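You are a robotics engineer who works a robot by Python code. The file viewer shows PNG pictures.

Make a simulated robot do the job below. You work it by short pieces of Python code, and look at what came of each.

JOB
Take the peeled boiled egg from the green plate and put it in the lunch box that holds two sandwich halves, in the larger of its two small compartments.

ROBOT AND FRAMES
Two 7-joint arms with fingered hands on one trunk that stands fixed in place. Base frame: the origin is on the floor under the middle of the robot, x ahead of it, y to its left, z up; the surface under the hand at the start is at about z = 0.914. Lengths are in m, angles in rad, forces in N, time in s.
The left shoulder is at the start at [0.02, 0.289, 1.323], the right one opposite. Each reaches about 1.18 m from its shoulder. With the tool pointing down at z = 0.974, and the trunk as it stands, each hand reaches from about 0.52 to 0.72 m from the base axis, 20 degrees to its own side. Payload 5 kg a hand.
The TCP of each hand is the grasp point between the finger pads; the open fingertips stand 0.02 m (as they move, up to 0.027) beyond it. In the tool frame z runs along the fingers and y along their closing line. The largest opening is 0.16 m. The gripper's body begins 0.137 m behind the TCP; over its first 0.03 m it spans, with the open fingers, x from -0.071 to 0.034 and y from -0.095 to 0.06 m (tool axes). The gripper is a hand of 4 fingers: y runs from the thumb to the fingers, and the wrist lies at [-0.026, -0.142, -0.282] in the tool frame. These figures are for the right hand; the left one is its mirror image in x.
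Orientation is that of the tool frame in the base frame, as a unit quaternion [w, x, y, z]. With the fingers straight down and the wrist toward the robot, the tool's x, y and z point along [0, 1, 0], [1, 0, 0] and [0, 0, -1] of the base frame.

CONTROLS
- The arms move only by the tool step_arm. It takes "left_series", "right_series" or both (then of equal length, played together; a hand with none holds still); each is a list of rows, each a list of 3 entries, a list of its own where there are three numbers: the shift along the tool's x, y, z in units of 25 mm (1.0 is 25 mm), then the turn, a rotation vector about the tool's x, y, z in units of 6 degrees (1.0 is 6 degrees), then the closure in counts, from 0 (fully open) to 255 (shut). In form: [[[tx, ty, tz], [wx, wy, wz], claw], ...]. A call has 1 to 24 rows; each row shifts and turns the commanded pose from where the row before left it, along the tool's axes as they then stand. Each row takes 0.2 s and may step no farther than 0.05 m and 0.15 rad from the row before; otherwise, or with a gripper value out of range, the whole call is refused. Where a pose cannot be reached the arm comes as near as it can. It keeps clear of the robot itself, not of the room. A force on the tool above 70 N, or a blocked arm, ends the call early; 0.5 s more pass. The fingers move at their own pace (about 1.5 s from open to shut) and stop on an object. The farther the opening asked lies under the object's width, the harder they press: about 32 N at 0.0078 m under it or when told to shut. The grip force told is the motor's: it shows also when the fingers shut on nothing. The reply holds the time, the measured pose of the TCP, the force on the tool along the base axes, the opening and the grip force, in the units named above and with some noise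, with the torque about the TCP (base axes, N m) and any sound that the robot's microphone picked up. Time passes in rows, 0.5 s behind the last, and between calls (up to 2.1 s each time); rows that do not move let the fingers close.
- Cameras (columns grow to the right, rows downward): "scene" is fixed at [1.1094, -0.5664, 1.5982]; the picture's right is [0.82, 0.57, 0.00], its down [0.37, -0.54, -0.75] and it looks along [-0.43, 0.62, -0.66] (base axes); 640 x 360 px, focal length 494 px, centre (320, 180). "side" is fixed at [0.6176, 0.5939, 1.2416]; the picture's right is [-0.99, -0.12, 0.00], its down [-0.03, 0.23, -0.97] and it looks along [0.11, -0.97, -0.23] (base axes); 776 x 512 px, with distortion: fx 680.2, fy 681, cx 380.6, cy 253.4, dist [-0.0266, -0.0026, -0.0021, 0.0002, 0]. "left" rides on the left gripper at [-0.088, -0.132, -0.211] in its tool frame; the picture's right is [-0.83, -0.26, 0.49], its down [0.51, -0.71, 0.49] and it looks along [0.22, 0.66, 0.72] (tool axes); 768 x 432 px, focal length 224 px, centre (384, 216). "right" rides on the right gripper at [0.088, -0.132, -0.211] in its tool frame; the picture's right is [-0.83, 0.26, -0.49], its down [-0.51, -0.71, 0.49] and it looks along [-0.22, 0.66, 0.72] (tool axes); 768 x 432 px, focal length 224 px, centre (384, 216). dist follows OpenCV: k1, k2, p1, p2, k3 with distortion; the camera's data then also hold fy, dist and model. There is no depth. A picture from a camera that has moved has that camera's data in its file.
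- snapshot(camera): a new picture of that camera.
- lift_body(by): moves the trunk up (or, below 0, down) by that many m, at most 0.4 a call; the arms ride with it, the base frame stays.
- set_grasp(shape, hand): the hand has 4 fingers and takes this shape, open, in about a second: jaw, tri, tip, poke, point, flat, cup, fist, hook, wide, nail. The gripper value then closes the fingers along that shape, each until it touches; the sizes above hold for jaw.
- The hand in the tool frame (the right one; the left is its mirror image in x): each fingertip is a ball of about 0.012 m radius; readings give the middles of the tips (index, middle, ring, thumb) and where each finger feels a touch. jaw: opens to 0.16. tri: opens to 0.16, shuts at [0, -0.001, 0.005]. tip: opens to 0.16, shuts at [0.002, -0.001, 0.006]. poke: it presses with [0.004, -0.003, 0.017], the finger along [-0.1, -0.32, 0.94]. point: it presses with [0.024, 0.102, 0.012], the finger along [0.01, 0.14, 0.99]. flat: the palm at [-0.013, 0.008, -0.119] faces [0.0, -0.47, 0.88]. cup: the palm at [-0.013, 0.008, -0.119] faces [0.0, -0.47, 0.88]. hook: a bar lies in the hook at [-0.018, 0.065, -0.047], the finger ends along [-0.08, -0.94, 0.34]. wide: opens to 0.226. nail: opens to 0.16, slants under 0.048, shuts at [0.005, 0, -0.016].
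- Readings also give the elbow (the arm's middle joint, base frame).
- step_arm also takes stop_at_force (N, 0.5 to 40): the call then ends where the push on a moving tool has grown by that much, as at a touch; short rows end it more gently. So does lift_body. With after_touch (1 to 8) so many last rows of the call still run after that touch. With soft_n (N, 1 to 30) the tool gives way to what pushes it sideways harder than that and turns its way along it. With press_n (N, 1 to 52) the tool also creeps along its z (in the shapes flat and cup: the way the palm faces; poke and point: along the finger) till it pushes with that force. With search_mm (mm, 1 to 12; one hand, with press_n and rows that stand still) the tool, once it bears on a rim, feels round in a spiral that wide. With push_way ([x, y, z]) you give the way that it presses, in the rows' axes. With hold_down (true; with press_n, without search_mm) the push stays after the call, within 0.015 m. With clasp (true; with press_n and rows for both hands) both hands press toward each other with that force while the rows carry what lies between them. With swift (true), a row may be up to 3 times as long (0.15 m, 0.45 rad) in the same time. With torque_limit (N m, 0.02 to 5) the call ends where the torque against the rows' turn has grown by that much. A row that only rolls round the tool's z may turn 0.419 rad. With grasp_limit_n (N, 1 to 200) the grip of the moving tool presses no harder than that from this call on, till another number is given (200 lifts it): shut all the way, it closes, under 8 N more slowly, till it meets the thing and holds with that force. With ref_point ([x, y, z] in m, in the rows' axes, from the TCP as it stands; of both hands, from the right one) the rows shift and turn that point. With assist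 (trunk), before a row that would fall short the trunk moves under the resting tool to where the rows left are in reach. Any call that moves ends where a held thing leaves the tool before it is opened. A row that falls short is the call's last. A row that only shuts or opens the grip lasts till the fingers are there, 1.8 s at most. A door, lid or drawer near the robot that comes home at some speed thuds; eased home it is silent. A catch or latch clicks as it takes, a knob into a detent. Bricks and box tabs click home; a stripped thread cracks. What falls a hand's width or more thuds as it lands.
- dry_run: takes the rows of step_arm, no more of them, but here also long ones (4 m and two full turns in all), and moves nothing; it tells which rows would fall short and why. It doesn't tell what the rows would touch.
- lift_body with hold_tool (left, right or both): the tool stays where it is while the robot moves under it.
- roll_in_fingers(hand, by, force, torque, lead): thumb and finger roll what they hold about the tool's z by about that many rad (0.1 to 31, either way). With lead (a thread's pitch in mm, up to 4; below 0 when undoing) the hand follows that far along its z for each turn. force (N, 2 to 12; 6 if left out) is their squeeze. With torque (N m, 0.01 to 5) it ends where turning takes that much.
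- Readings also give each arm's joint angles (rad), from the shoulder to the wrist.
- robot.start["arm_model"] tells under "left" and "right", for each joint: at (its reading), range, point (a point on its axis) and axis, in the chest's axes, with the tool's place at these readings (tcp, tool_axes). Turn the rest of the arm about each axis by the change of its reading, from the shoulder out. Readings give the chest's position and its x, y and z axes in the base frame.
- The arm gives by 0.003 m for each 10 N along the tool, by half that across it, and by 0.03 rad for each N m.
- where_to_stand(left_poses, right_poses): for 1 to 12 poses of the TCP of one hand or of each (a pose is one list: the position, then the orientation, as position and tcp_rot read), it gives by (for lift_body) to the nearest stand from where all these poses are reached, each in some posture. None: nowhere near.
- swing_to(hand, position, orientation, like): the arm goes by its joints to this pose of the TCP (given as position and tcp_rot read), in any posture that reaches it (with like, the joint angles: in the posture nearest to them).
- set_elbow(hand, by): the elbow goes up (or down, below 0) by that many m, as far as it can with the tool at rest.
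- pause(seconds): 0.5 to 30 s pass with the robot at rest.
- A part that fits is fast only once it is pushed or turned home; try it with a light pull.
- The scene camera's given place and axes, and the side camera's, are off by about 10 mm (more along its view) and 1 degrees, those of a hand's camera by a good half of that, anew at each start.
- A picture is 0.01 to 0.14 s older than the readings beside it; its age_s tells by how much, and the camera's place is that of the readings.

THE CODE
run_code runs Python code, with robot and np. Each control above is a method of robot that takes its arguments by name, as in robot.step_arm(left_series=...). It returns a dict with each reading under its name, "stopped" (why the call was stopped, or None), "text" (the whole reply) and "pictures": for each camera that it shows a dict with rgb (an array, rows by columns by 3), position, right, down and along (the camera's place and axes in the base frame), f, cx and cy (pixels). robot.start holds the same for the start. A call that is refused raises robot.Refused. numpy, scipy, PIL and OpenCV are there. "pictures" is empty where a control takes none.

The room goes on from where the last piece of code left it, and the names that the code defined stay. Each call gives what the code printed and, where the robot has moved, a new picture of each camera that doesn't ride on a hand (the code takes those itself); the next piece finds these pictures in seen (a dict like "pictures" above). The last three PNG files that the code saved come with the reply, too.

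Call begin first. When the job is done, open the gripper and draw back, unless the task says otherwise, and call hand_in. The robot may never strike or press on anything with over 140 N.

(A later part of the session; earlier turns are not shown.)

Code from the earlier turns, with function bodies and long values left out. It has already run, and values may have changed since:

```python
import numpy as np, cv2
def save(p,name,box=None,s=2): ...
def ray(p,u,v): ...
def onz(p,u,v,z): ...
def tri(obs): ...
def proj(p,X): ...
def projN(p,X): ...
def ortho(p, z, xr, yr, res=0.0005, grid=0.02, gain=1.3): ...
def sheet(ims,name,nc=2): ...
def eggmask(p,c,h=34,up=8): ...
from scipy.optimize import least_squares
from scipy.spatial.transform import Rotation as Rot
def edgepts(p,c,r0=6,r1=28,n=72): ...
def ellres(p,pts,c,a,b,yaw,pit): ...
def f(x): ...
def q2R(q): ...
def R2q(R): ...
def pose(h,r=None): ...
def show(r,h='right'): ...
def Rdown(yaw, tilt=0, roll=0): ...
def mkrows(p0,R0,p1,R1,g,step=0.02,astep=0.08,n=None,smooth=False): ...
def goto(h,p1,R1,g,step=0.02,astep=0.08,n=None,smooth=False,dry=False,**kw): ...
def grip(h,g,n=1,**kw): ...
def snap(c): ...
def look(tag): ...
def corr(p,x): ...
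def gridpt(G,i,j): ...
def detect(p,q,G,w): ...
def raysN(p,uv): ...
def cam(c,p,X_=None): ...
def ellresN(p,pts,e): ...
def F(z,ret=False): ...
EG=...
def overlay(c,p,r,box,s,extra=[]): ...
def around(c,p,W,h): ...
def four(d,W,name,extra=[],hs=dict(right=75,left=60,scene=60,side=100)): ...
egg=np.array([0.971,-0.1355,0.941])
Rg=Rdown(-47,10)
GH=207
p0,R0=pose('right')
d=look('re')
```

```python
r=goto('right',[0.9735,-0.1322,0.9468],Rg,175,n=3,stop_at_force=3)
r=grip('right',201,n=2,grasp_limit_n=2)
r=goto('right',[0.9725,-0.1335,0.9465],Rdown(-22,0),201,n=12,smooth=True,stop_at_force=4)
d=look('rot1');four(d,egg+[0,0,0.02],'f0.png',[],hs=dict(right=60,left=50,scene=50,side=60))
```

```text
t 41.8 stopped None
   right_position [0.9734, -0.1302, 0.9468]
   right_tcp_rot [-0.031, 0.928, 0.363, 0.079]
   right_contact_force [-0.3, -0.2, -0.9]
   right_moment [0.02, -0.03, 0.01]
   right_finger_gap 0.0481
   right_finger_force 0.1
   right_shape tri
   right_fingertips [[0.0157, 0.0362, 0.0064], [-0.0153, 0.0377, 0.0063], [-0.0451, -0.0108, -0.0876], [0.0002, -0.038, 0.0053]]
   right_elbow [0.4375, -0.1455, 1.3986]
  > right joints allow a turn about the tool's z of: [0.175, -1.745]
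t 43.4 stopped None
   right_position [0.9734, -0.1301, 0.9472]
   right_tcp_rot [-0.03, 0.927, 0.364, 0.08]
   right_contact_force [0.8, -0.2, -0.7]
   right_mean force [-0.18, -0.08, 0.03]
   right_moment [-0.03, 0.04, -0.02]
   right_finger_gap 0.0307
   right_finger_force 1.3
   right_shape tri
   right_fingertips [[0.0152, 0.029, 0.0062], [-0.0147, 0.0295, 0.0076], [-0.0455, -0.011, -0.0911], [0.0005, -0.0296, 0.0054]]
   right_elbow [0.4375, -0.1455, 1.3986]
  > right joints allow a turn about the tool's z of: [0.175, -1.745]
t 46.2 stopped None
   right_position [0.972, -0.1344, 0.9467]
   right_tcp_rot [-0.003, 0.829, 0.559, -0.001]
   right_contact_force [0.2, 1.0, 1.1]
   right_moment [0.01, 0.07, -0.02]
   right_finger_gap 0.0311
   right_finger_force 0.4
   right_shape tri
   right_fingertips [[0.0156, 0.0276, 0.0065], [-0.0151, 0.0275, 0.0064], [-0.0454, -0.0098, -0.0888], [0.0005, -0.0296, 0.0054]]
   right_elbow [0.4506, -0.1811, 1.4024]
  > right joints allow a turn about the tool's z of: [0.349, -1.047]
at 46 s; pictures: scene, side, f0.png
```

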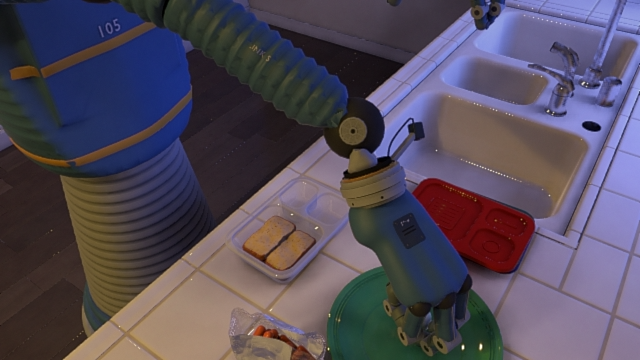

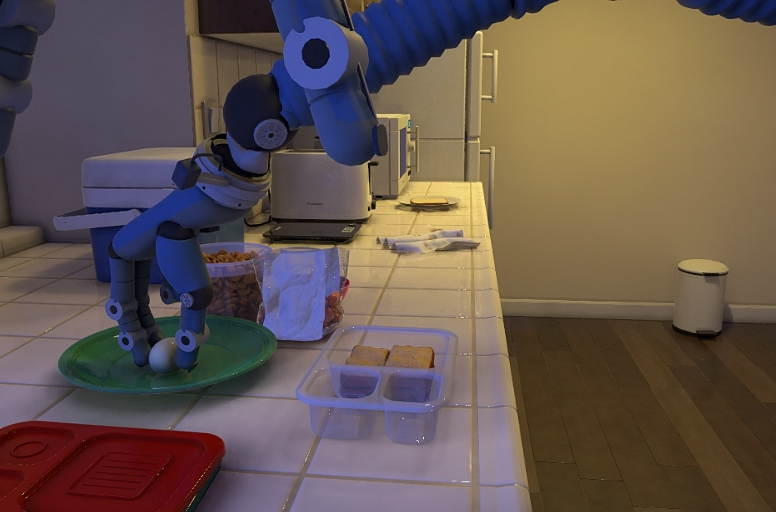

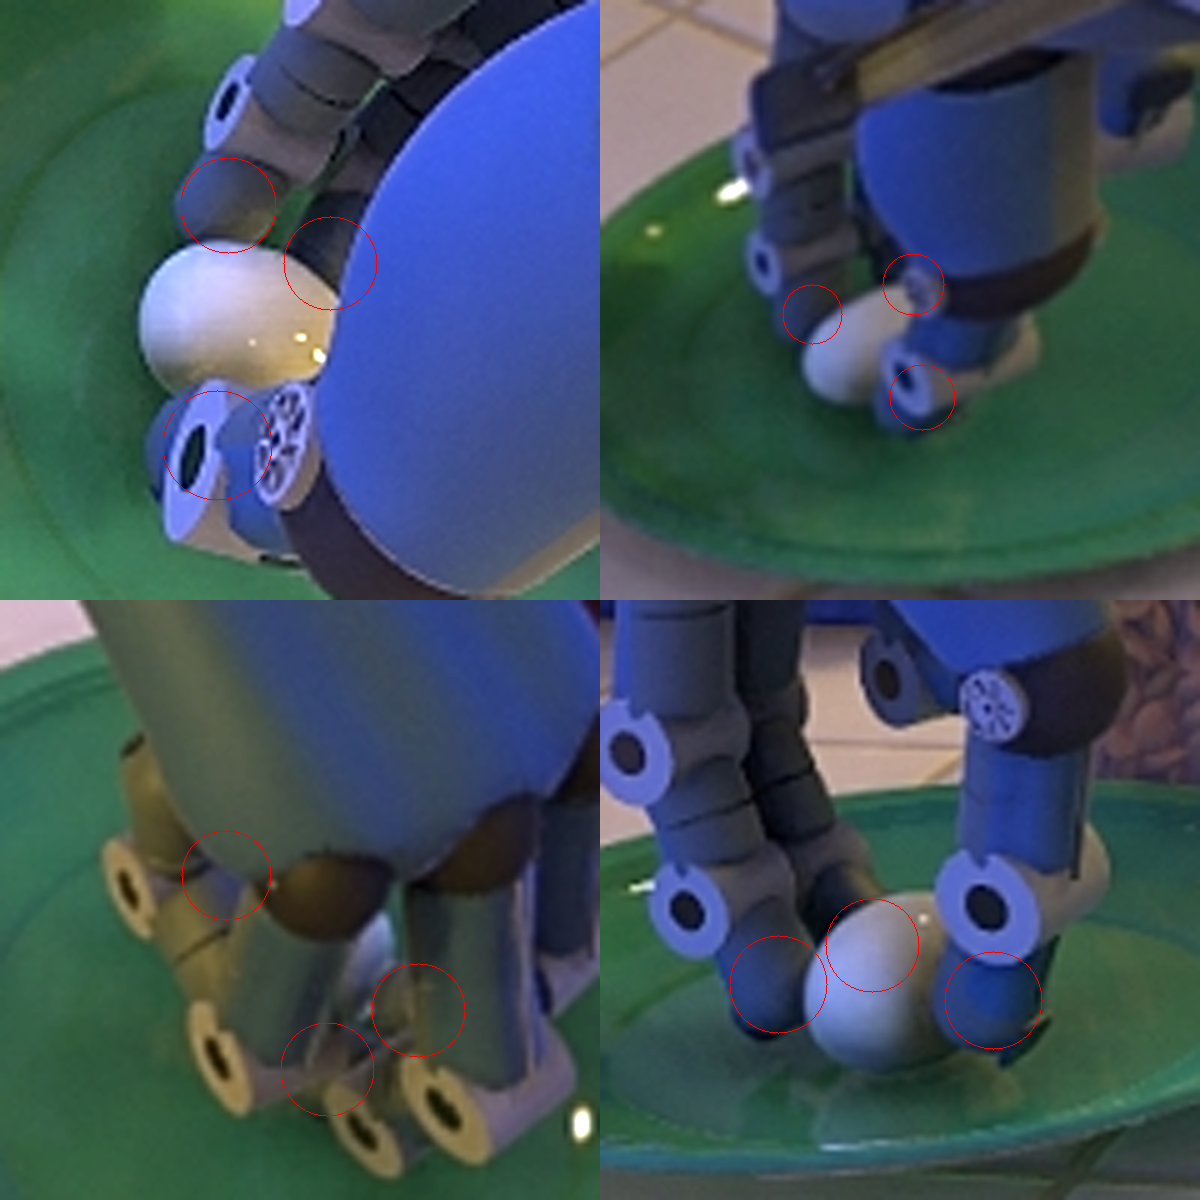

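```python
R0d=Rdown(-2,0)
r=goto('right',[0.972,-0.136,0.9465],R0d,201,n=10,smooth=True,stop_at_force=4)
r=grip('right',183,n=2)
p0,R0=pose('right')
r=goto('right',p0+[0,0,-0.010],None,183,n=12,stop_at_force=2)
show(robot.pause(seconds=0.6))
d=look('low');four(d,egg+[0,0,0.02],'f0.png',[],hs=dict(right=60,left=50,scene=50,side=60))
```

```text
t 48.8 stopped None
   right_position [0.9707, -0.137, 0.9469]
   right_tcp_rot [0.002, 0.719, 0.695, 0.003]
   right_contact_force [0.9, -0.3, 1.1]
   right_moment [-0.04, -0.03, -0.05]
   right_finger_gap 0.0311
   right_finger_force 0.8
   right_shape tri
   right_fingertips [[0.0156, 0.0276, 0.0065], [-0.0151, 0.0275, 0.0064], [-0.0454, -0.0098, -0.0888], [0.0005, -0.0296, 0.0054]]
   right_elbow [0.4551, -0.2369, 1.4225]
  > right joints allow a turn about the tool's z of: [0.698, -0.698]
t 49.9 stopped None
   right_position [0.9706, -0.1369, 0.9466]
   right_tcp_rot [0.001, 0.72, 0.694, 0.003]
   right_contact_force [0.0, 0.6, 0.3]
   right_mean force [0.07, -0.17, 0.3]
   right_moment [-0.02, 0.02, 0.0]
   right_finger_gap 0.0443
   right_finger_force 0.1
   right_shape tri
   right_fingertips [[0.015, 0.035, 0.0072], [-0.0156, 0.0345, 0.0065], [-0.0449, -0.0112, -0.0873], [-0.0002, -0.0356, 0.0045]]
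   right_elbow [0.4551, -0.2369, 1.4225]
  > right joints allow a turn about the tool's z of: [0.698, -0.698]
t 52.3 stopped stopped in row 9 (right hand): the force on the tool changed by as much as was asked; the commanded pose now lies on the row's line, as far along as the tool got
   right_position [0.9716, -0.1377, 0.9409]
   right_tcp_rot [0.001, 0.72, 0.694, 0.003]
   right_contact_force [-0.5, -0.3, 1.1]
   right_moment [-0.01, 0.04, -0.01]
   right_finger_gap 0.0453
   right_finger_force 0.0
   right_shape tri
   right_fingertips [[0.015, 0.035, 0.0072], [-0.0156, 0.0345, 0.0065], [-0.0449, -0.0112, -0.0873], [0.0003, -0.0365, 0.0043]]
   right_touch [None, None, None, [0.0056, -0.0429, 0.0212]]
   right_elbow [0.4549, -0.2363, 1.4219]
  > right joints allow a turn about the tool's z of: [0.698, -0.698]
  > stopped in row 9 (right hand): the force on the tool changed by as much as was asked; the commanded pose now lies on the row's line, as far along as the tool got
t 52.9 stopped None
   right_position [0.9717, -0.1376, 0.9414]
   right_tcp_rot [0.001, 0.72, 0.694, 0.003]
   right_contact_force [1.0, -1.2, 1.2]
   right_mean force [-0.14, 0.35, 0.55]
   right_moment [0.0, 0.08, 0.02]
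   right_finger_gap 0.0438
   right_finger_force 0.2
   right_shape tri
   right_fingertips [[0.015, 0.035, 0.0072], [-0.0156, 0.0345, 0.0065], [-0.0449, -0.0112, -0.0873], [-0.0002, -0.0363, 0.0048]]
   right_touch [None, None, None, [0.0058, -0.0418, 0.0209]]
   right_elbow [0.4549, -0.2363, 1.4219]
at 53 s; pictures: scene, side, f0.png
```

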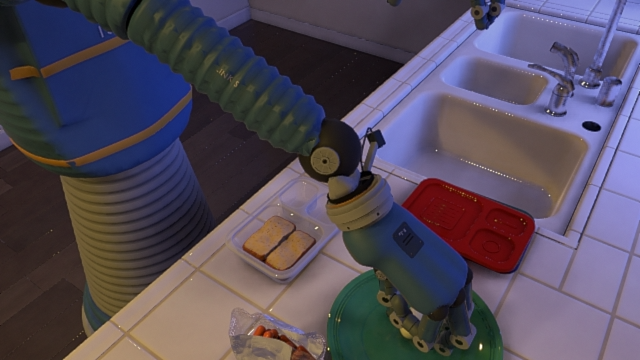

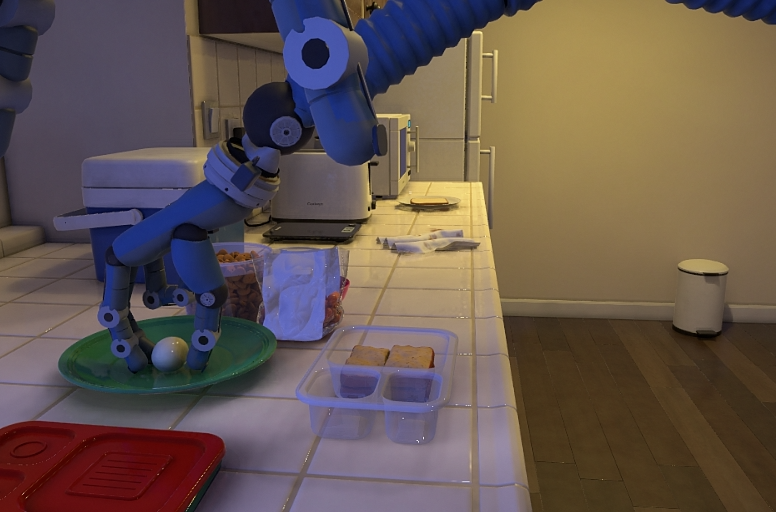

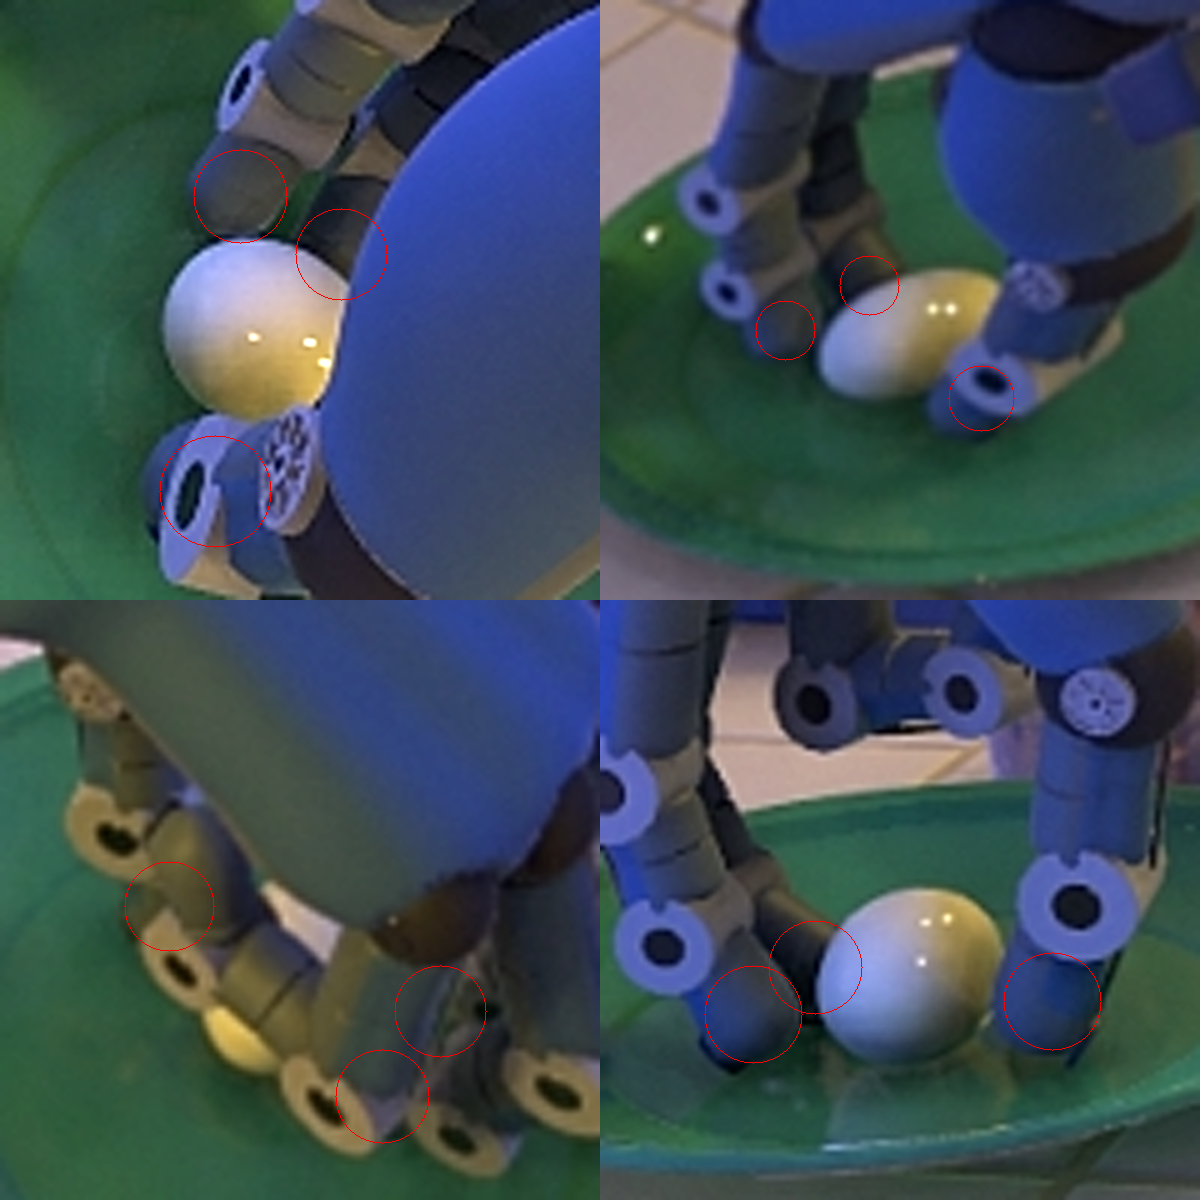

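```python
def fitegg(d,c0,yaw0,cams=('right','side','left'),name='e.png',free=False):
    e=np.r_[c0,EG[3],EG[4],yaw0,0.03]
    Q={c:cam(c,d[c]) for c in cams}
    for it in range(3):
        Pts={}
        for c in cams:
            pts=edgepts(d[c],proj(Q[c],e[:3]),r0=6,r1=32)
            Pts[c]=pts[np.abs(ellresN(Q[c],pts,e))<[0.008,0.004,0.002][it]]
        def f(z):
            ee=np.r_[z[:3],e[3:5],z[3:]]
            return np.concatenate([ellresN(Q[c],Pts[c],ee)/0.0006 for c in cams]+[[(z[4]-0.03)/0.2]])
        s=least_squares(f,np.r_[e[:3],e[5:]],loss='cauchy',x_scale=[.01,.01,.01,1,1]);e=np.r_[s.x[:3],e[3:5],s.x[3:]]
    V=[]
    for c in cams:
        box=around(c,d[c],e[:3],40);im=overlay(c,d[c],d['r'],box,6,[e[:3]])
        for p_ in Pts[c]: cv2.circle(im,tuple(int(t) for t in (p_-box[:2])*6),2,(0,255,255),-1)
        V.append(im)
    sheet(V,name,len(V))
    p0,R0=pose('right',d['r'])
    print('egg',e[:3],'yaw,pitch',np.degrees(e[5:]),'in tool',R0.T@(e[:3]-p0),{c:len(Pts[c]) for c in cams},np.median(np.abs(s.fun)))
    return e
e=fitegg(d,[0.971,-0.141,0.941],1.5)
```

```text
egg [ 0.9729 -0.1403  0.9397] yaw,pitch [87.5746  0.2635] in tool [-0.0027  0.0013  0.0017] {'right': 41, 'side': 52, 'left': 62} 0.5647579732112735
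at 53 s; pictures: e.png
```

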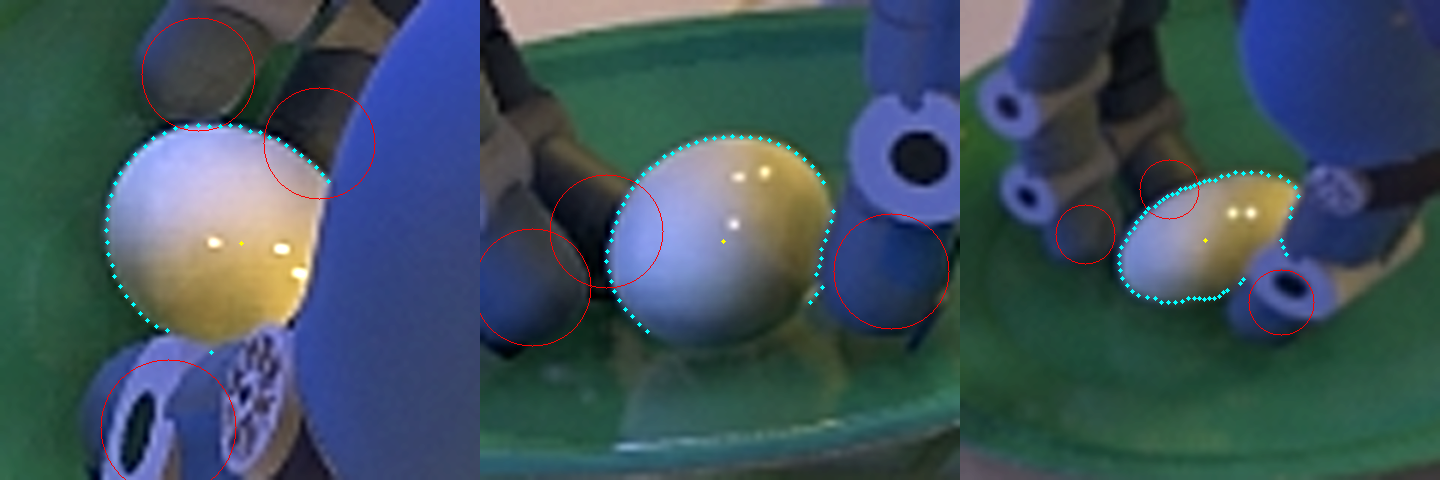

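```python
def shift(h,dv,g,n=3,**kw):
    p0,R0=pose(h); return goto(h,p0+np.array(dv),None,g,n=n,**kw)
shift('right',[0.0005,-0.003,0.0006],183,n=2)
GH=214
r=grip('right',GH,n=5,grasp_limit_n=3)
d=look('g2');four(d,egg+[0,0,0.02],'f0.png',[],hs=dict(right=60,left=50,scene=50,side=60))
shift('right',[0,0,0.012],GH,n=6,smooth=True)
d=look('l2');four(d,egg+[0,0,0.02],'f1.png',[],hs=dict(right=60,left=50,scene=50,side=60))
show(robot.pause(seconds=3))
d=look('l3');four(d,egg+[0,0,0.02],'f2.png',[],hs=dict(right=60,left=50,scene=50,side=60))
```

```text
t 53.8 stopped None
   right_position [0.9715, -0.1396, 0.9399]
   right_tcp_rot [0.0, 0.721, 0.693, 0.0]
   right_contact_force [0.0, -0.2, -0.5]
   right_moment [0.03, 0.01, 0.0]
   right_finger_gap 0.0463
   right_finger_force 0.0
   right_shape tri
   right_fingertips [[0.015, 0.035, 0.0072], [-0.0156, 0.0345, 0.0065], [-0.0449, -0.0112, -0.0873], [0.0003, -0.0366, 0.0036]]
   right_elbow [0.4554, -0.2355, 1.4177]
  > right joints allow a turn about the tool's z of: [0.698, -0.698]
t 55.4 stopped None
   right_position [0.9718, -0.1397, 0.9401]
   right_tcp_rot [0.001, 0.72, 0.694, 0.001]
   right_contact_force [-0.1, 0.6, 0.3]
   right_mean force [-0.1, 0.07, 0.35]
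   right_moment [0.04, 0.02, -0.03]
   right_finger_gap 0.0295
   right_finger_force 3.0
   right_shape tri
   right_fingertips [[0.0157, 0.0251, 0.0067], [-0.0158, 0.0276, 0.0053], [-0.0448, -0.0099, -0.0953], [-0.0005, -0.0279, 0.0038]]
   right_elbow [0.4554, -0.2355, 1.4177]
  > right joints allow a turn about the tool's z of: [0.698, -0.698]
t 56.9 stopped None
   right_position [0.9733, -0.1404, 0.9525]
   right_tcp_rot [0.001, 0.72, 0.694, 0.001]
   right_contact_force [0.3, 0.0, -1.5]
   right_moment [-0.03, 0.0, 0.0]
   right_finger_gap 0.0292
   right_finger_force 3.2
   right_shape tri
   right_fingertips [[0.0157, 0.0251, 0.0067], [-0.0158, 0.0276, 0.0053], [-0.0448, -0.0099, -0.0953], [-0.0005, -0.0279, 0.0038]]
   right_elbow [0.4568, -0.2388, 1.4253]
  > right joints allow a turn about the tool's z of: [0.698, -0.698]
t 59.9 stopped None
   right_position [0.9735, -0.1403, 0.9526]
   right_tcp_rot [0.001, 0.72, 0.694, 0.001]
   right_contact_force [0.1, 0.0, 0.0]
   right_mean force [-0.18, -0.04, -0.48]
   right_moment [-0.01, 0.0, -0.03]
   right_finger_gap 0.0292
   right_finger_force 3.0
   right_shape tri
   right_fingertips [[0.0157, 0.0251, 0.0067], [-0.0158, 0.0276, 0.0053], [-0.0448, -0.0099, -0.0953], [-0.0005, -0.0279, 0.0038]]
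   right_elbow [0.4568, -0.2388, 1.4253]
at 60 s; pictures: scene, side, f0.png, f1.png, f2.png
```

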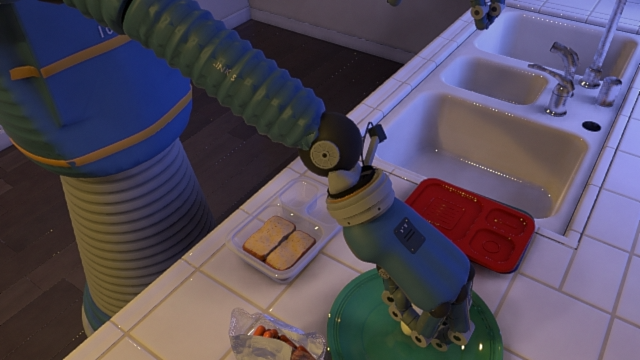

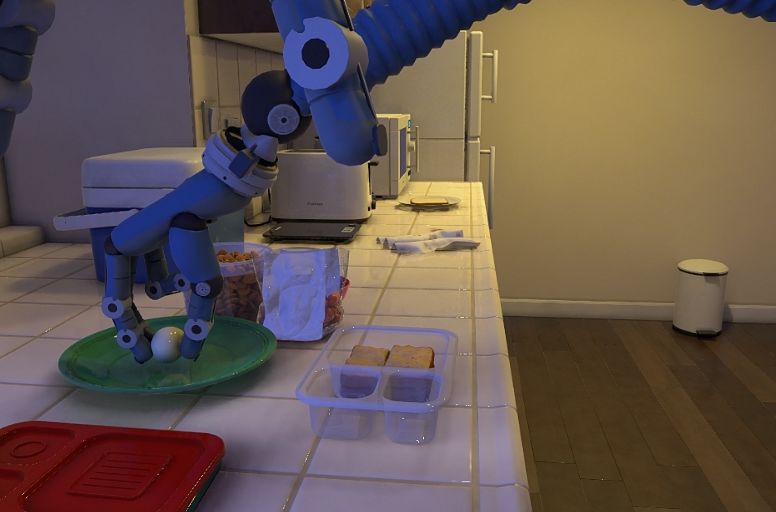

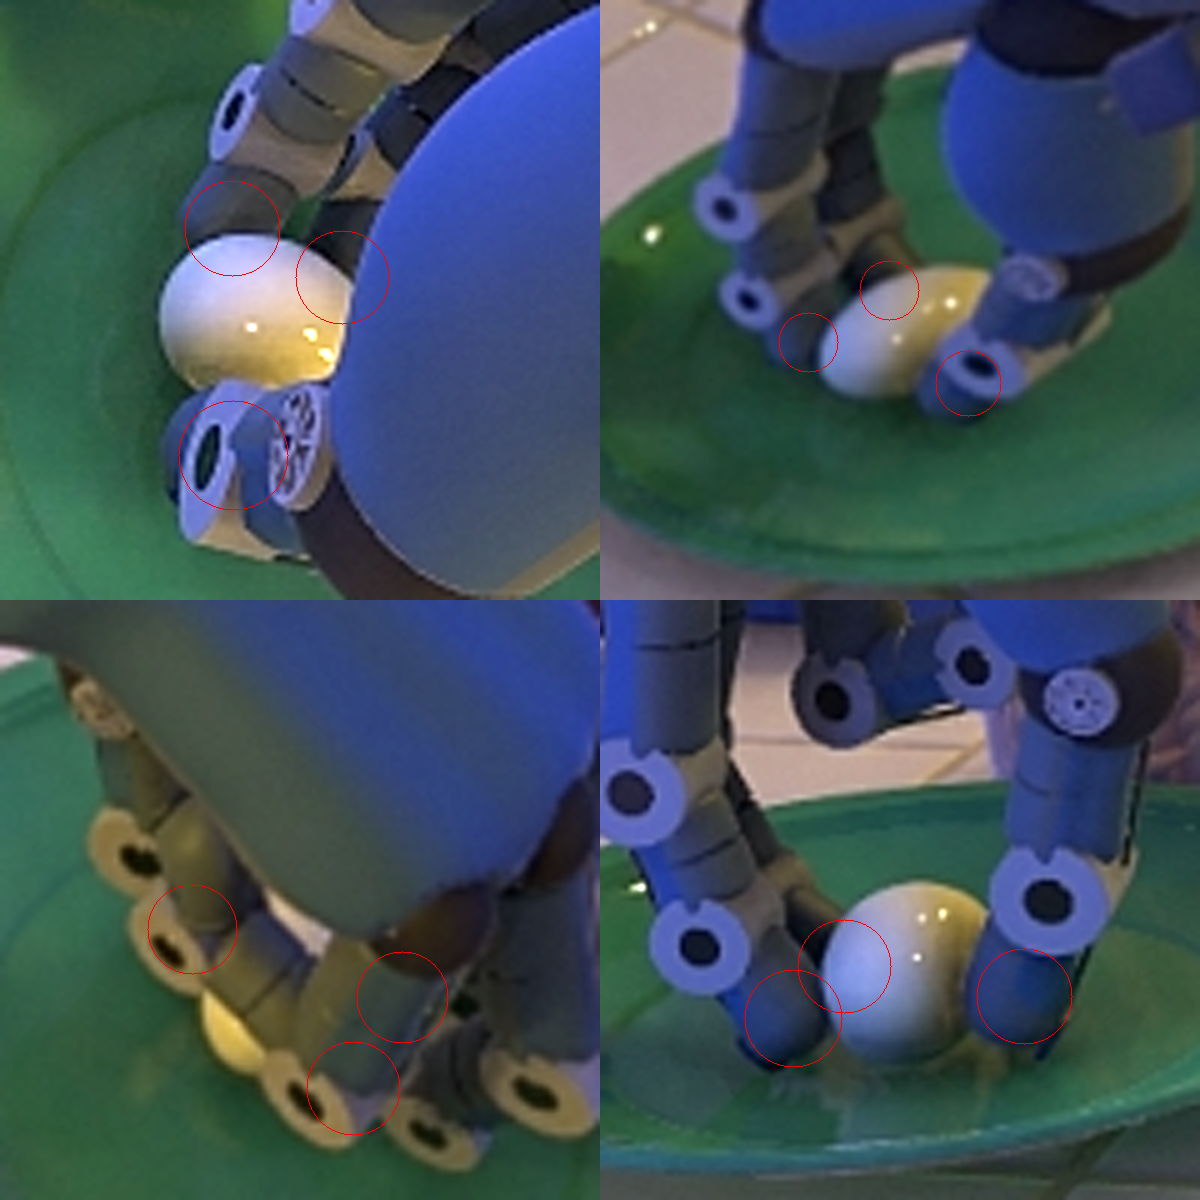

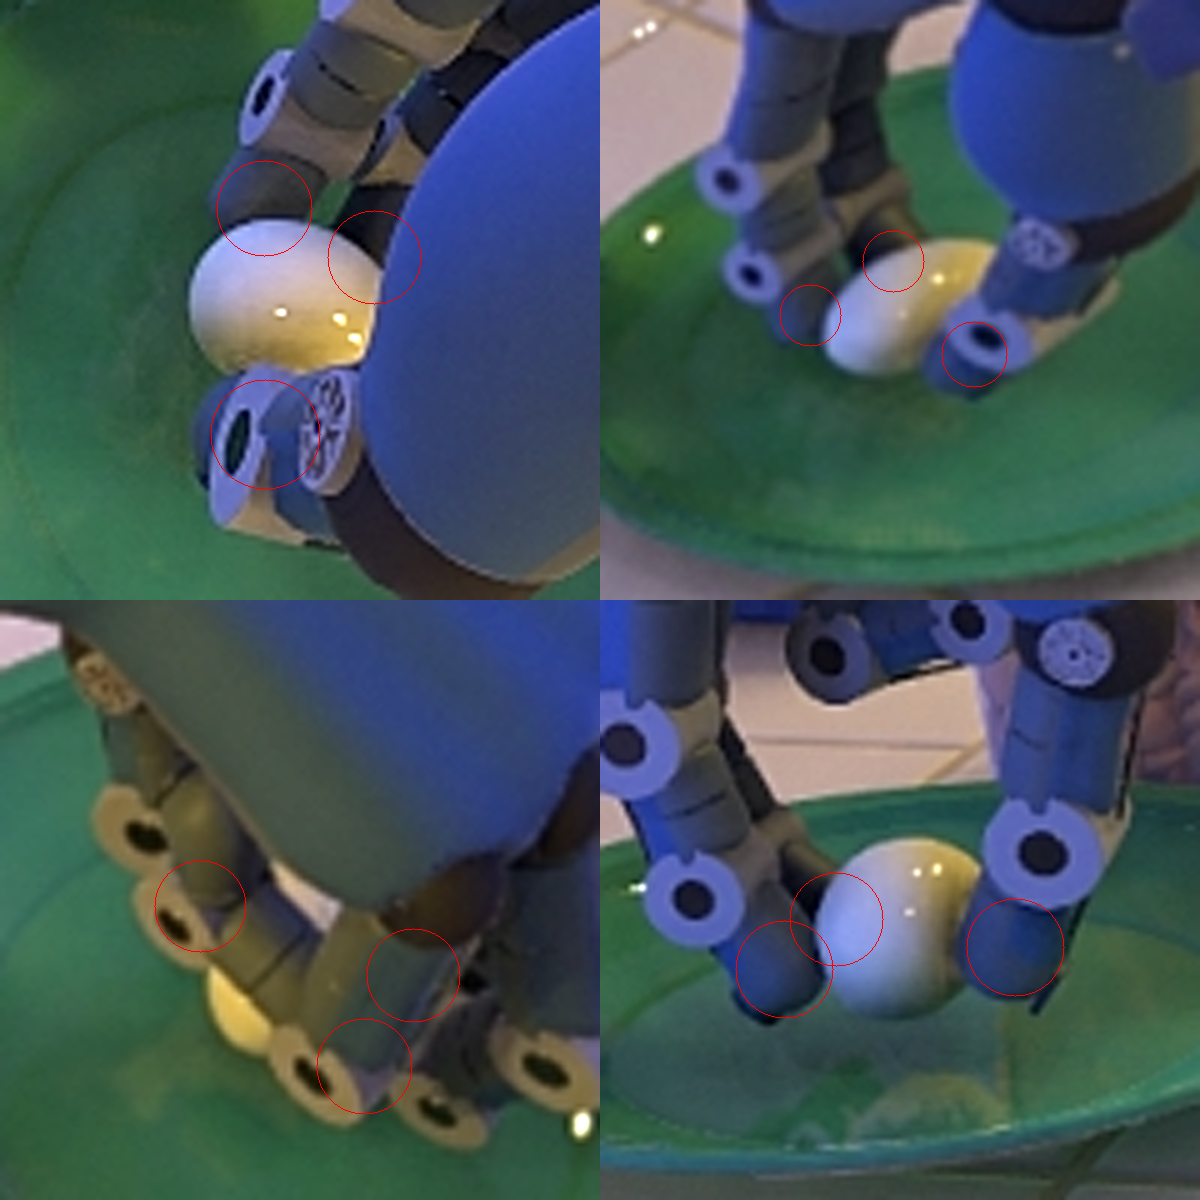

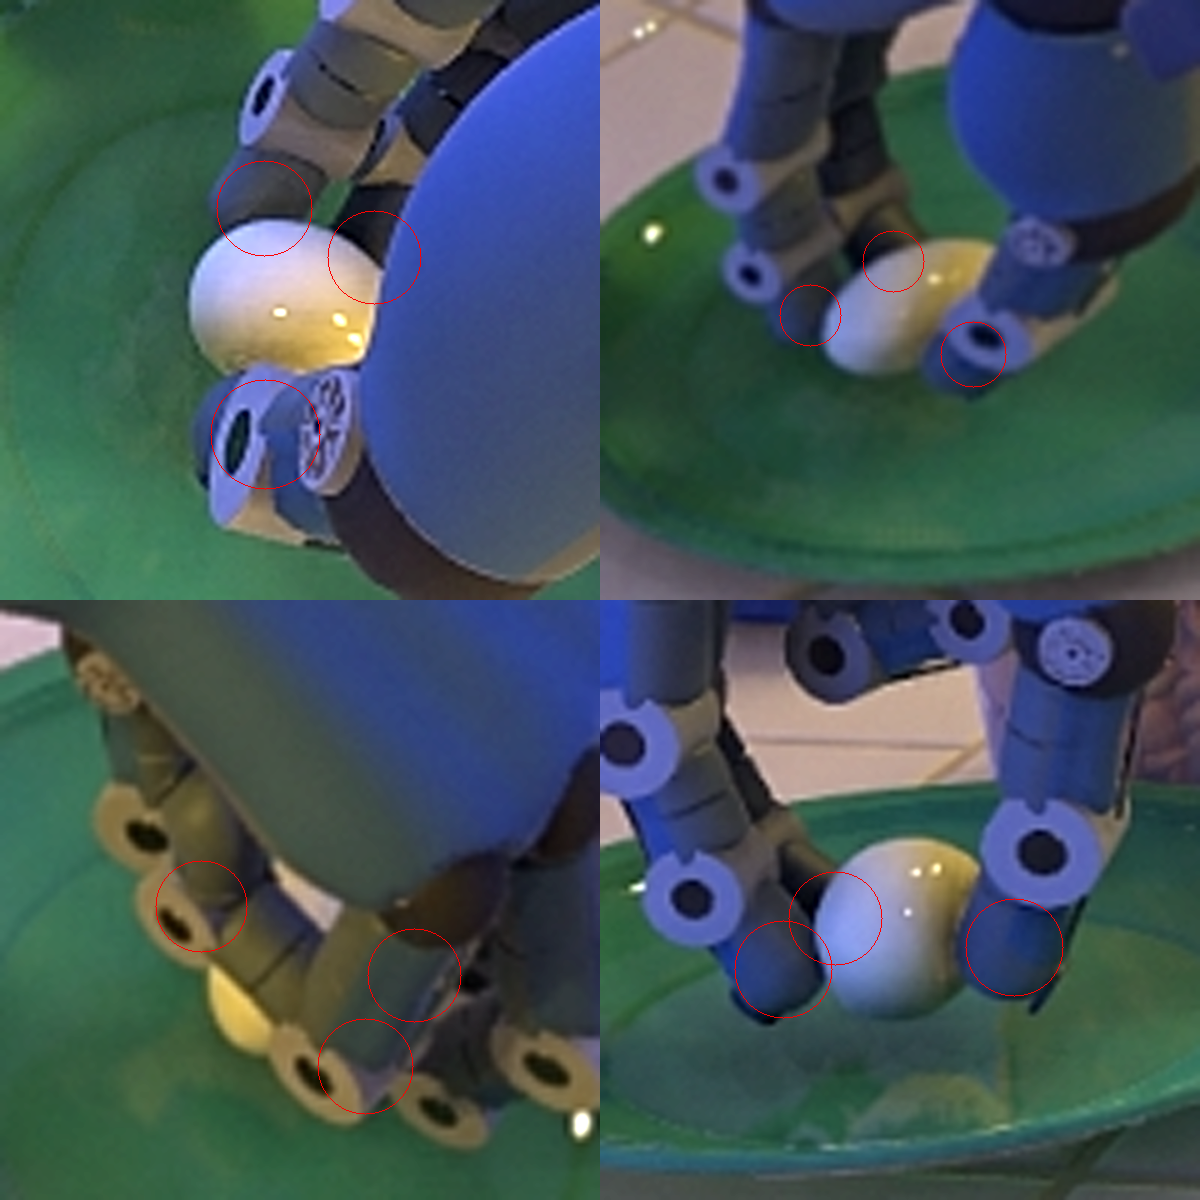

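```python
p0,R0=pose('right')
pA=np.array([p0[0],p0[1],0.998]);pB=np.array([0.7325,-0.026,1.0]);RB=Rdown(-1.5,0)
rows=mkrows(p0,R0,pA,R0,GH,n=6)+mkrows(pA,R0,pB,RB,GH,n=12)+mkrows(pB,RB,pB-[0,0,0.03],RB,GH,n=3)
t=robot.dry_run(right_series=rows)['text'];print(t)
if t.startswith('every row'):
    r=goto('right',pA,None,GH,n=8,smooth=True)
    if not r['stopped'] and r['right_finger_gap']>0.026 and r['right_finger_force']>2:
        r=goto('right',pB,RB,GH,n=24,smooth=True)
show(robot.pause(seconds=0.6))
d=look('over');four(d,pose('right')[0]-[0,0,0.025],'f0.png',[],hs=dict(right=80,left=70,scene=60,side=90))
```

```text
every row is in reach
right fingertips at the last pose, as now bent (base frame): [[0.756, -0.01, 0.965], [0.757, -0.041, 0.965], [0.719, -0.071, 1.066], [0.702, -0.025, 0.967]]
t 62.4 stopped None
   right_position [0.9709, -0.1402, 0.9981]
   right_tcp_rot [0.001, 0.72, 0.694, 0.001]
   right_contact_force [-0.3, -0.1, -0.7]
   right_moment [0.04, -0.04, 0.03]
   right_finger_gap 0.0292
   right_finger_force 2.8
   right_shape tri
   right_fingertips [[0.0157, 0.0251, 0.0067], [-0.0158, 0.0276, 0.0053], [-0.0448, -0.0099, -0.0953], [-0.0005, -0.0279, 0.0038]]
   right_elbow [0.4492, -0.2425, 1.4547]
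  > right joints allow a turn about the tool's z of: [0.698, -0.698]
t 68.2 stopped None
   right_position [0.7323, -0.0259, 1.0013]
   right_tcp_rot [0.0, 0.715, 0.699, -0.002]
   right_contact_force [0.4, 0.3, -1.1]
   right_moment [-0.01, 0.02, -0.02]
   right_finger_gap 0.0291
   right_finger_force 2.9
   right_shape tri
   right_fingertips [[0.0157, 0.0251, 0.0067], [-0.0158, 0.0276, 0.0053], [-0.0448, -0.0099, -0.0953], [-0.0005, -0.0279, 0.0038]]
   right_elbow [0.3122, -0.0917, 1.6021]
  > right joints allow a turn about the tool's z of: [2.094, 0.0]
t 68.8 stopped None
   right_position [0.7338, -0.0264, 1.0001]
   right_tcp_rot [0.0, 0.715, 0.699, -0.002]
   right_contact_force [-0.7, -0.1, -0.6]
   right_mean force [0.16, 0.16, -0.68]
   right_moment [0.0, 0.02, -0.01]
   right_finger_gap 0.0291
   right_finger_force 2.7
   right_shape tri
   right_fingertips [[0.0157, 0.0251, 0.0067], [-0.0158, 0.0276, 0.0053], [-0.0448, -0.0099, -0.0953], [-0.0005, -0.0279, 0.0038]]
   right_elbow [0.313, -0.0945, 1.6045]
at 69 s; pictures: scene, side, f0.png
```

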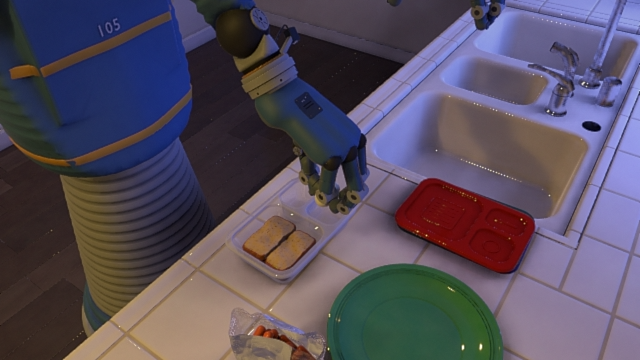

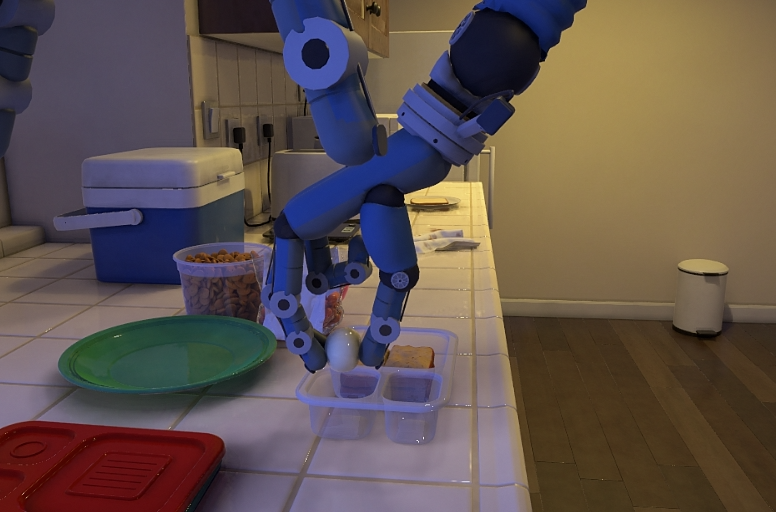

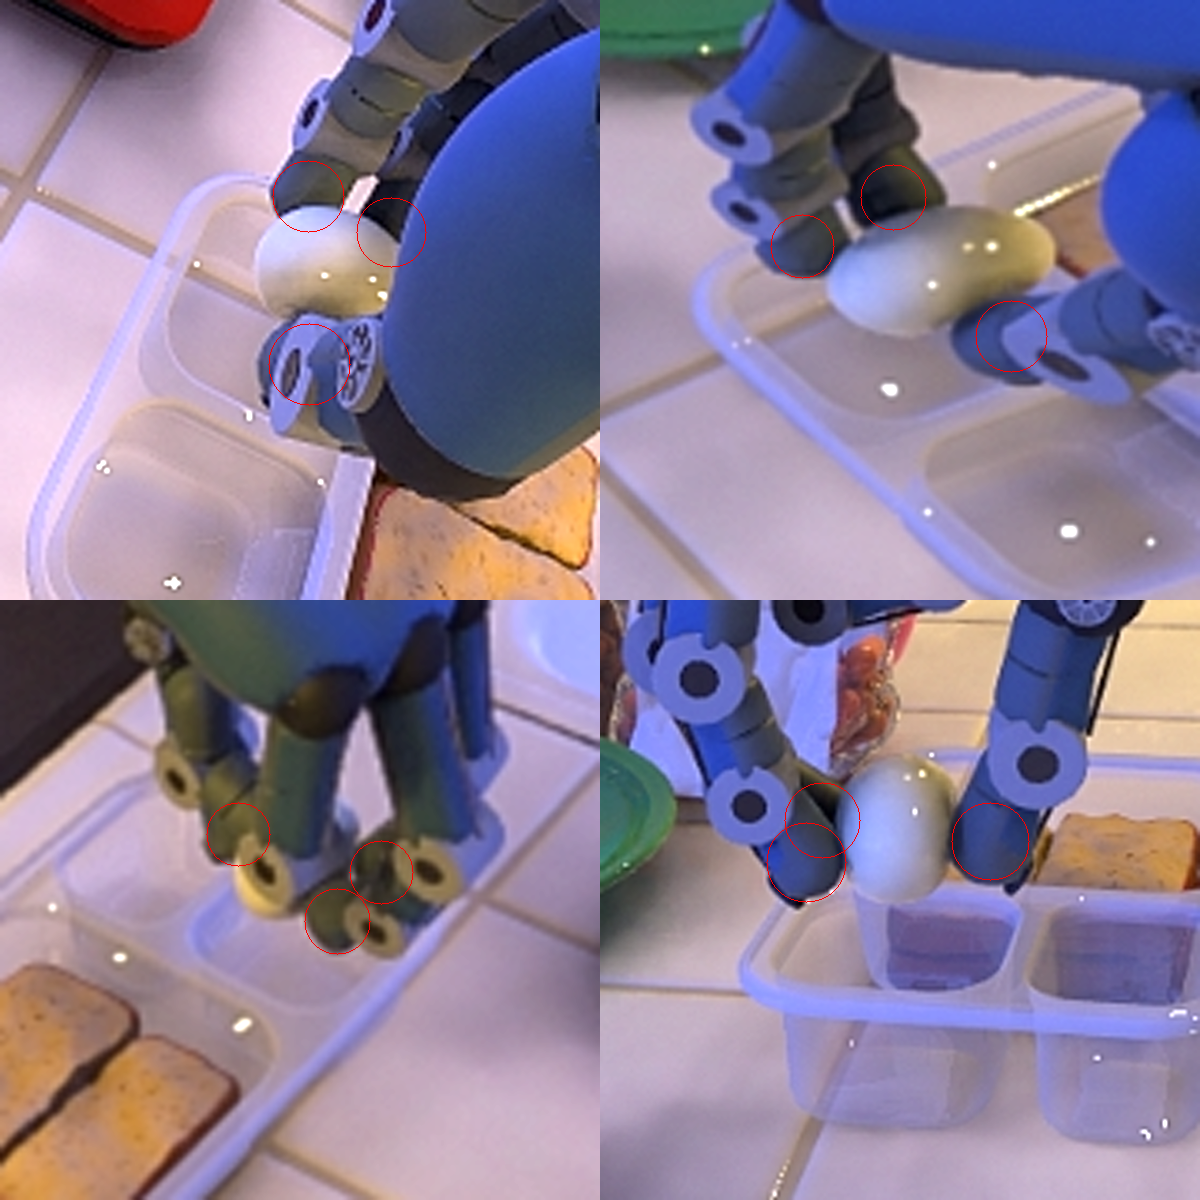

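```python
r=goto('right',[0.7335,-0.025,0.9875],None,GH,n=8,stop_at_force=2)
show(robot.pause(seconds=0.5))
d=look('rim')
def rrect(cx,cy,hx,hy,r,z,yaw=-1.5):
    pts=[]
    for k,(sx,sy) in enumerate([(1,1),(-1,1),(-1,-1),(1,-1)]):
        for a_ in np.linspace(0,np.pi/2,5)+k*np.pi/2:
            pts.append([sx*(hx-r)+r*np.cos(a_),sy*(hy-r)+r*np.sin(a_),0])
    return list(Rot.from_euler('z',yaw,degrees=True).apply(pts)+[cx,cy,z])
rim=rrect(0.7335,-0.0255,0.0335,0.0365,0.018,0.964)
p0,R0=pose('right')
four(d,p0-[0,0,0.02],'f0.png',rim+[np.array([0.7335,-0.0255,p0[2]-0.002])],hs=dict(right=60,left=60,scene=50,side=75))
```

```text
t 70.8 stopped None
   right_position [0.7324, -0.0241, 0.9875]
   right_tcp_rot [0.0, 0.715, 0.699, -0.002]
   right_contact_force [-0.3, 0.1, -1.4]
   right_moment [0.03, 0.01, 0.03]
   right_finger_gap 0.0291
   right_finger_force 3.2
   right_shape tri
   right_fingertips [[0.0157, 0.0251, 0.0067], [-0.0158, 0.0276, 0.0053], [-0.0448, -0.0099, -0.0953], [-0.0005, -0.0279, 0.0038]]
   right_elbow [0.3317, -0.1211, 1.5977]
  > right joints allow a turn about the tool's z of: [2.094, -2.443]
t 71.3 stopped None
   right_position [0.7324, -0.024, 0.9877]
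   right_tcp_rot [0.0, 0.715, 0.699, -0.002]
   right_contact_force [-0.8, -0.4, -0.7]
   right_mean force [0.04, -0.16, 0.04]
   right_moment [-0.01, 0.04, 0.02]
   right_finger_gap 0.0291
   right_finger_force 2.7
   right_shape tri
   right_fingertips [[0.0157, 0.0251, 0.0067], [-0.0158, 0.0276, 0.0053], [-0.0448, -0.0099, -0.0953], [-0.0005, -0.0279, 0.0038]]
   right_elbow [0.3317, -0.1211, 1.5977]
at 71 s; pictures: scene, side, f0.png
```

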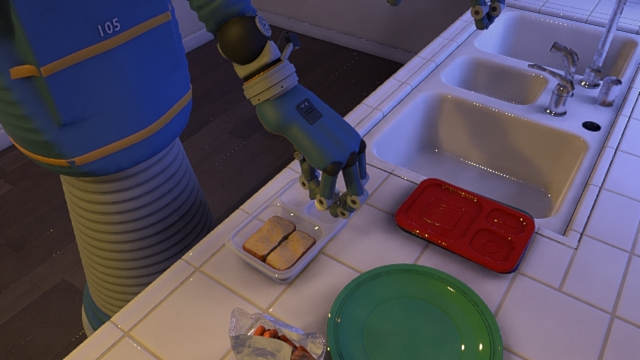

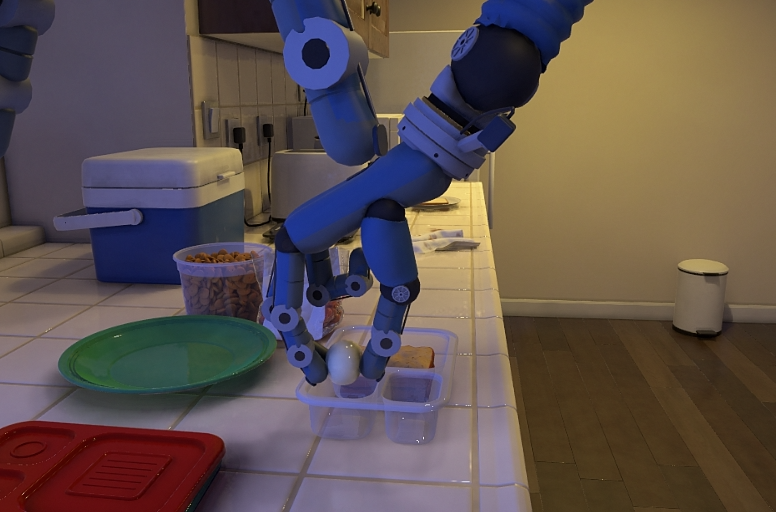

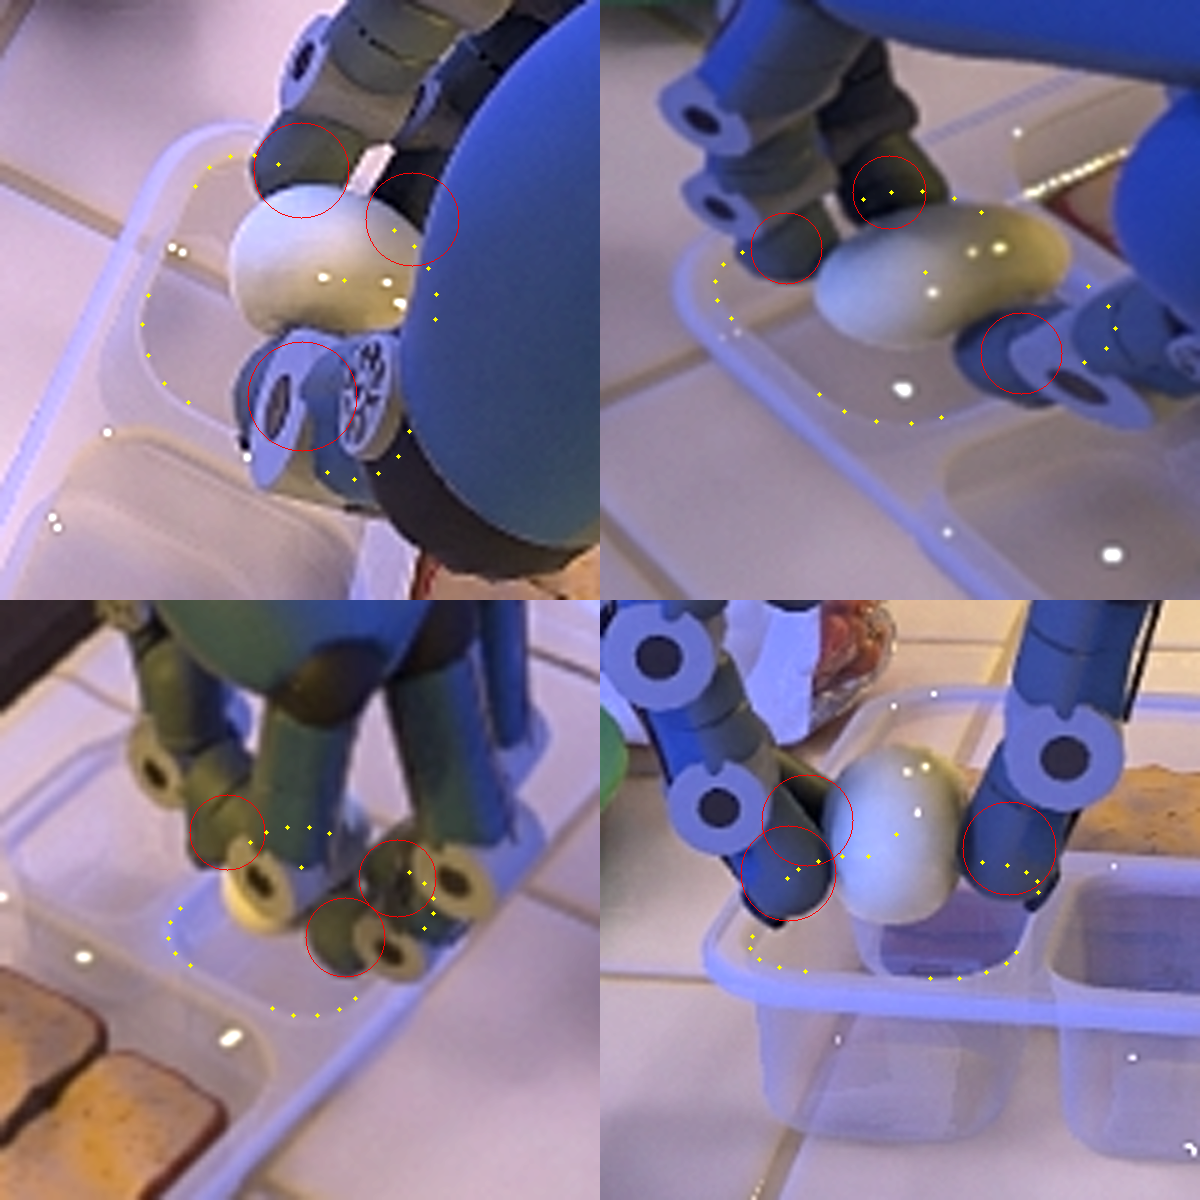

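```python
shift('right',[0,-0.0005,-0.0012],GH,n=2,stop_at_force=2)
rows=[[[0,0,0],[0,0,0],g] for g in (208,208,202,202,202,196,196,196,189,189)]
r=robot.step_arm(right_series=rows);show(r)
show(robot.pause(seconds=1.0))
d=look('rel');four(d,np.array([0.7335,-0.0255,0.955]),'f0.png',[],hs=dict(right=60,left=60,scene=50,side=75))
```

```text
t 72.1 stopped None
   right_position [0.7332, -0.0243, 0.9877]
   right_tcp_rot [0.001, 0.715, 0.699, -0.002]
   right_contact_force [0.6, -0.3, -0.8]
   right_moment [-0.02, -0.02, 0.01]
   right_finger_gap 0.0291
   right_finger_force 3.0
   right_shape tri
   right_fingertips [[0.0157, 0.0251, 0.0067], [-0.0158, 0.0276, 0.0053], [-0.0448, -0.0099, -0.0953], [-0.0005, -0.0279, 0.0038]]
   right_elbow [0.3406, -0.1439, 1.5986]
  > right joints allow a turn about the tool's z of: [2.094, -2.443]
t 74.9 stopped None
   right_position [0.733, -0.024, 0.9878]
   right_tcp_rot [0.0, 0.715, 0.699, -0.002]
   right_contact_force [0.3, -0.6, 0.3]
   right_mean force [-0.04, -0.04, -0.29]
   right_moment [0.02, 0.0, 0.01]
   right_finger_gap 0.039
   right_finger_force 0.0
   right_shape tri
   right_fingertips [[0.0149, 0.0319, 0.0063], [-0.0142, 0.033, 0.0062], [-0.0448, -0.0117, -0.0871], [0.0006, -0.0336, 0.0046]]
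   right_elbow [0.3416, -0.1426, 1.5962]
  > right joints allow a turn about the tool's z of: [2.094, -2.443]
t 75.9 stopped None
   right_position [0.733, -0.024, 0.9878]
   right_tcp_rot [0.0, 0.715, 0.699, -0.002]
   right_contact_force [-0.1, 0.5, 0.1]
   right_mean force [-0.21, 0.03, 0.03]
   right_moment [-0.02, 0.03, 0.0]
   right_finger_gap 0.039
   right_finger_force 0.1
   right_shape tri
   right_fingertips [[0.0149, 0.0319, 0.0063], [-0.0142, 0.033, 0.0062], [-0.0448, -0.0117, -0.0871], [0.0006, -0.0336, 0.0046]]
   right_elbow [0.3416, -0.1426, 1.5962]
at 76 s; pictures: scene, side, f0.png
```

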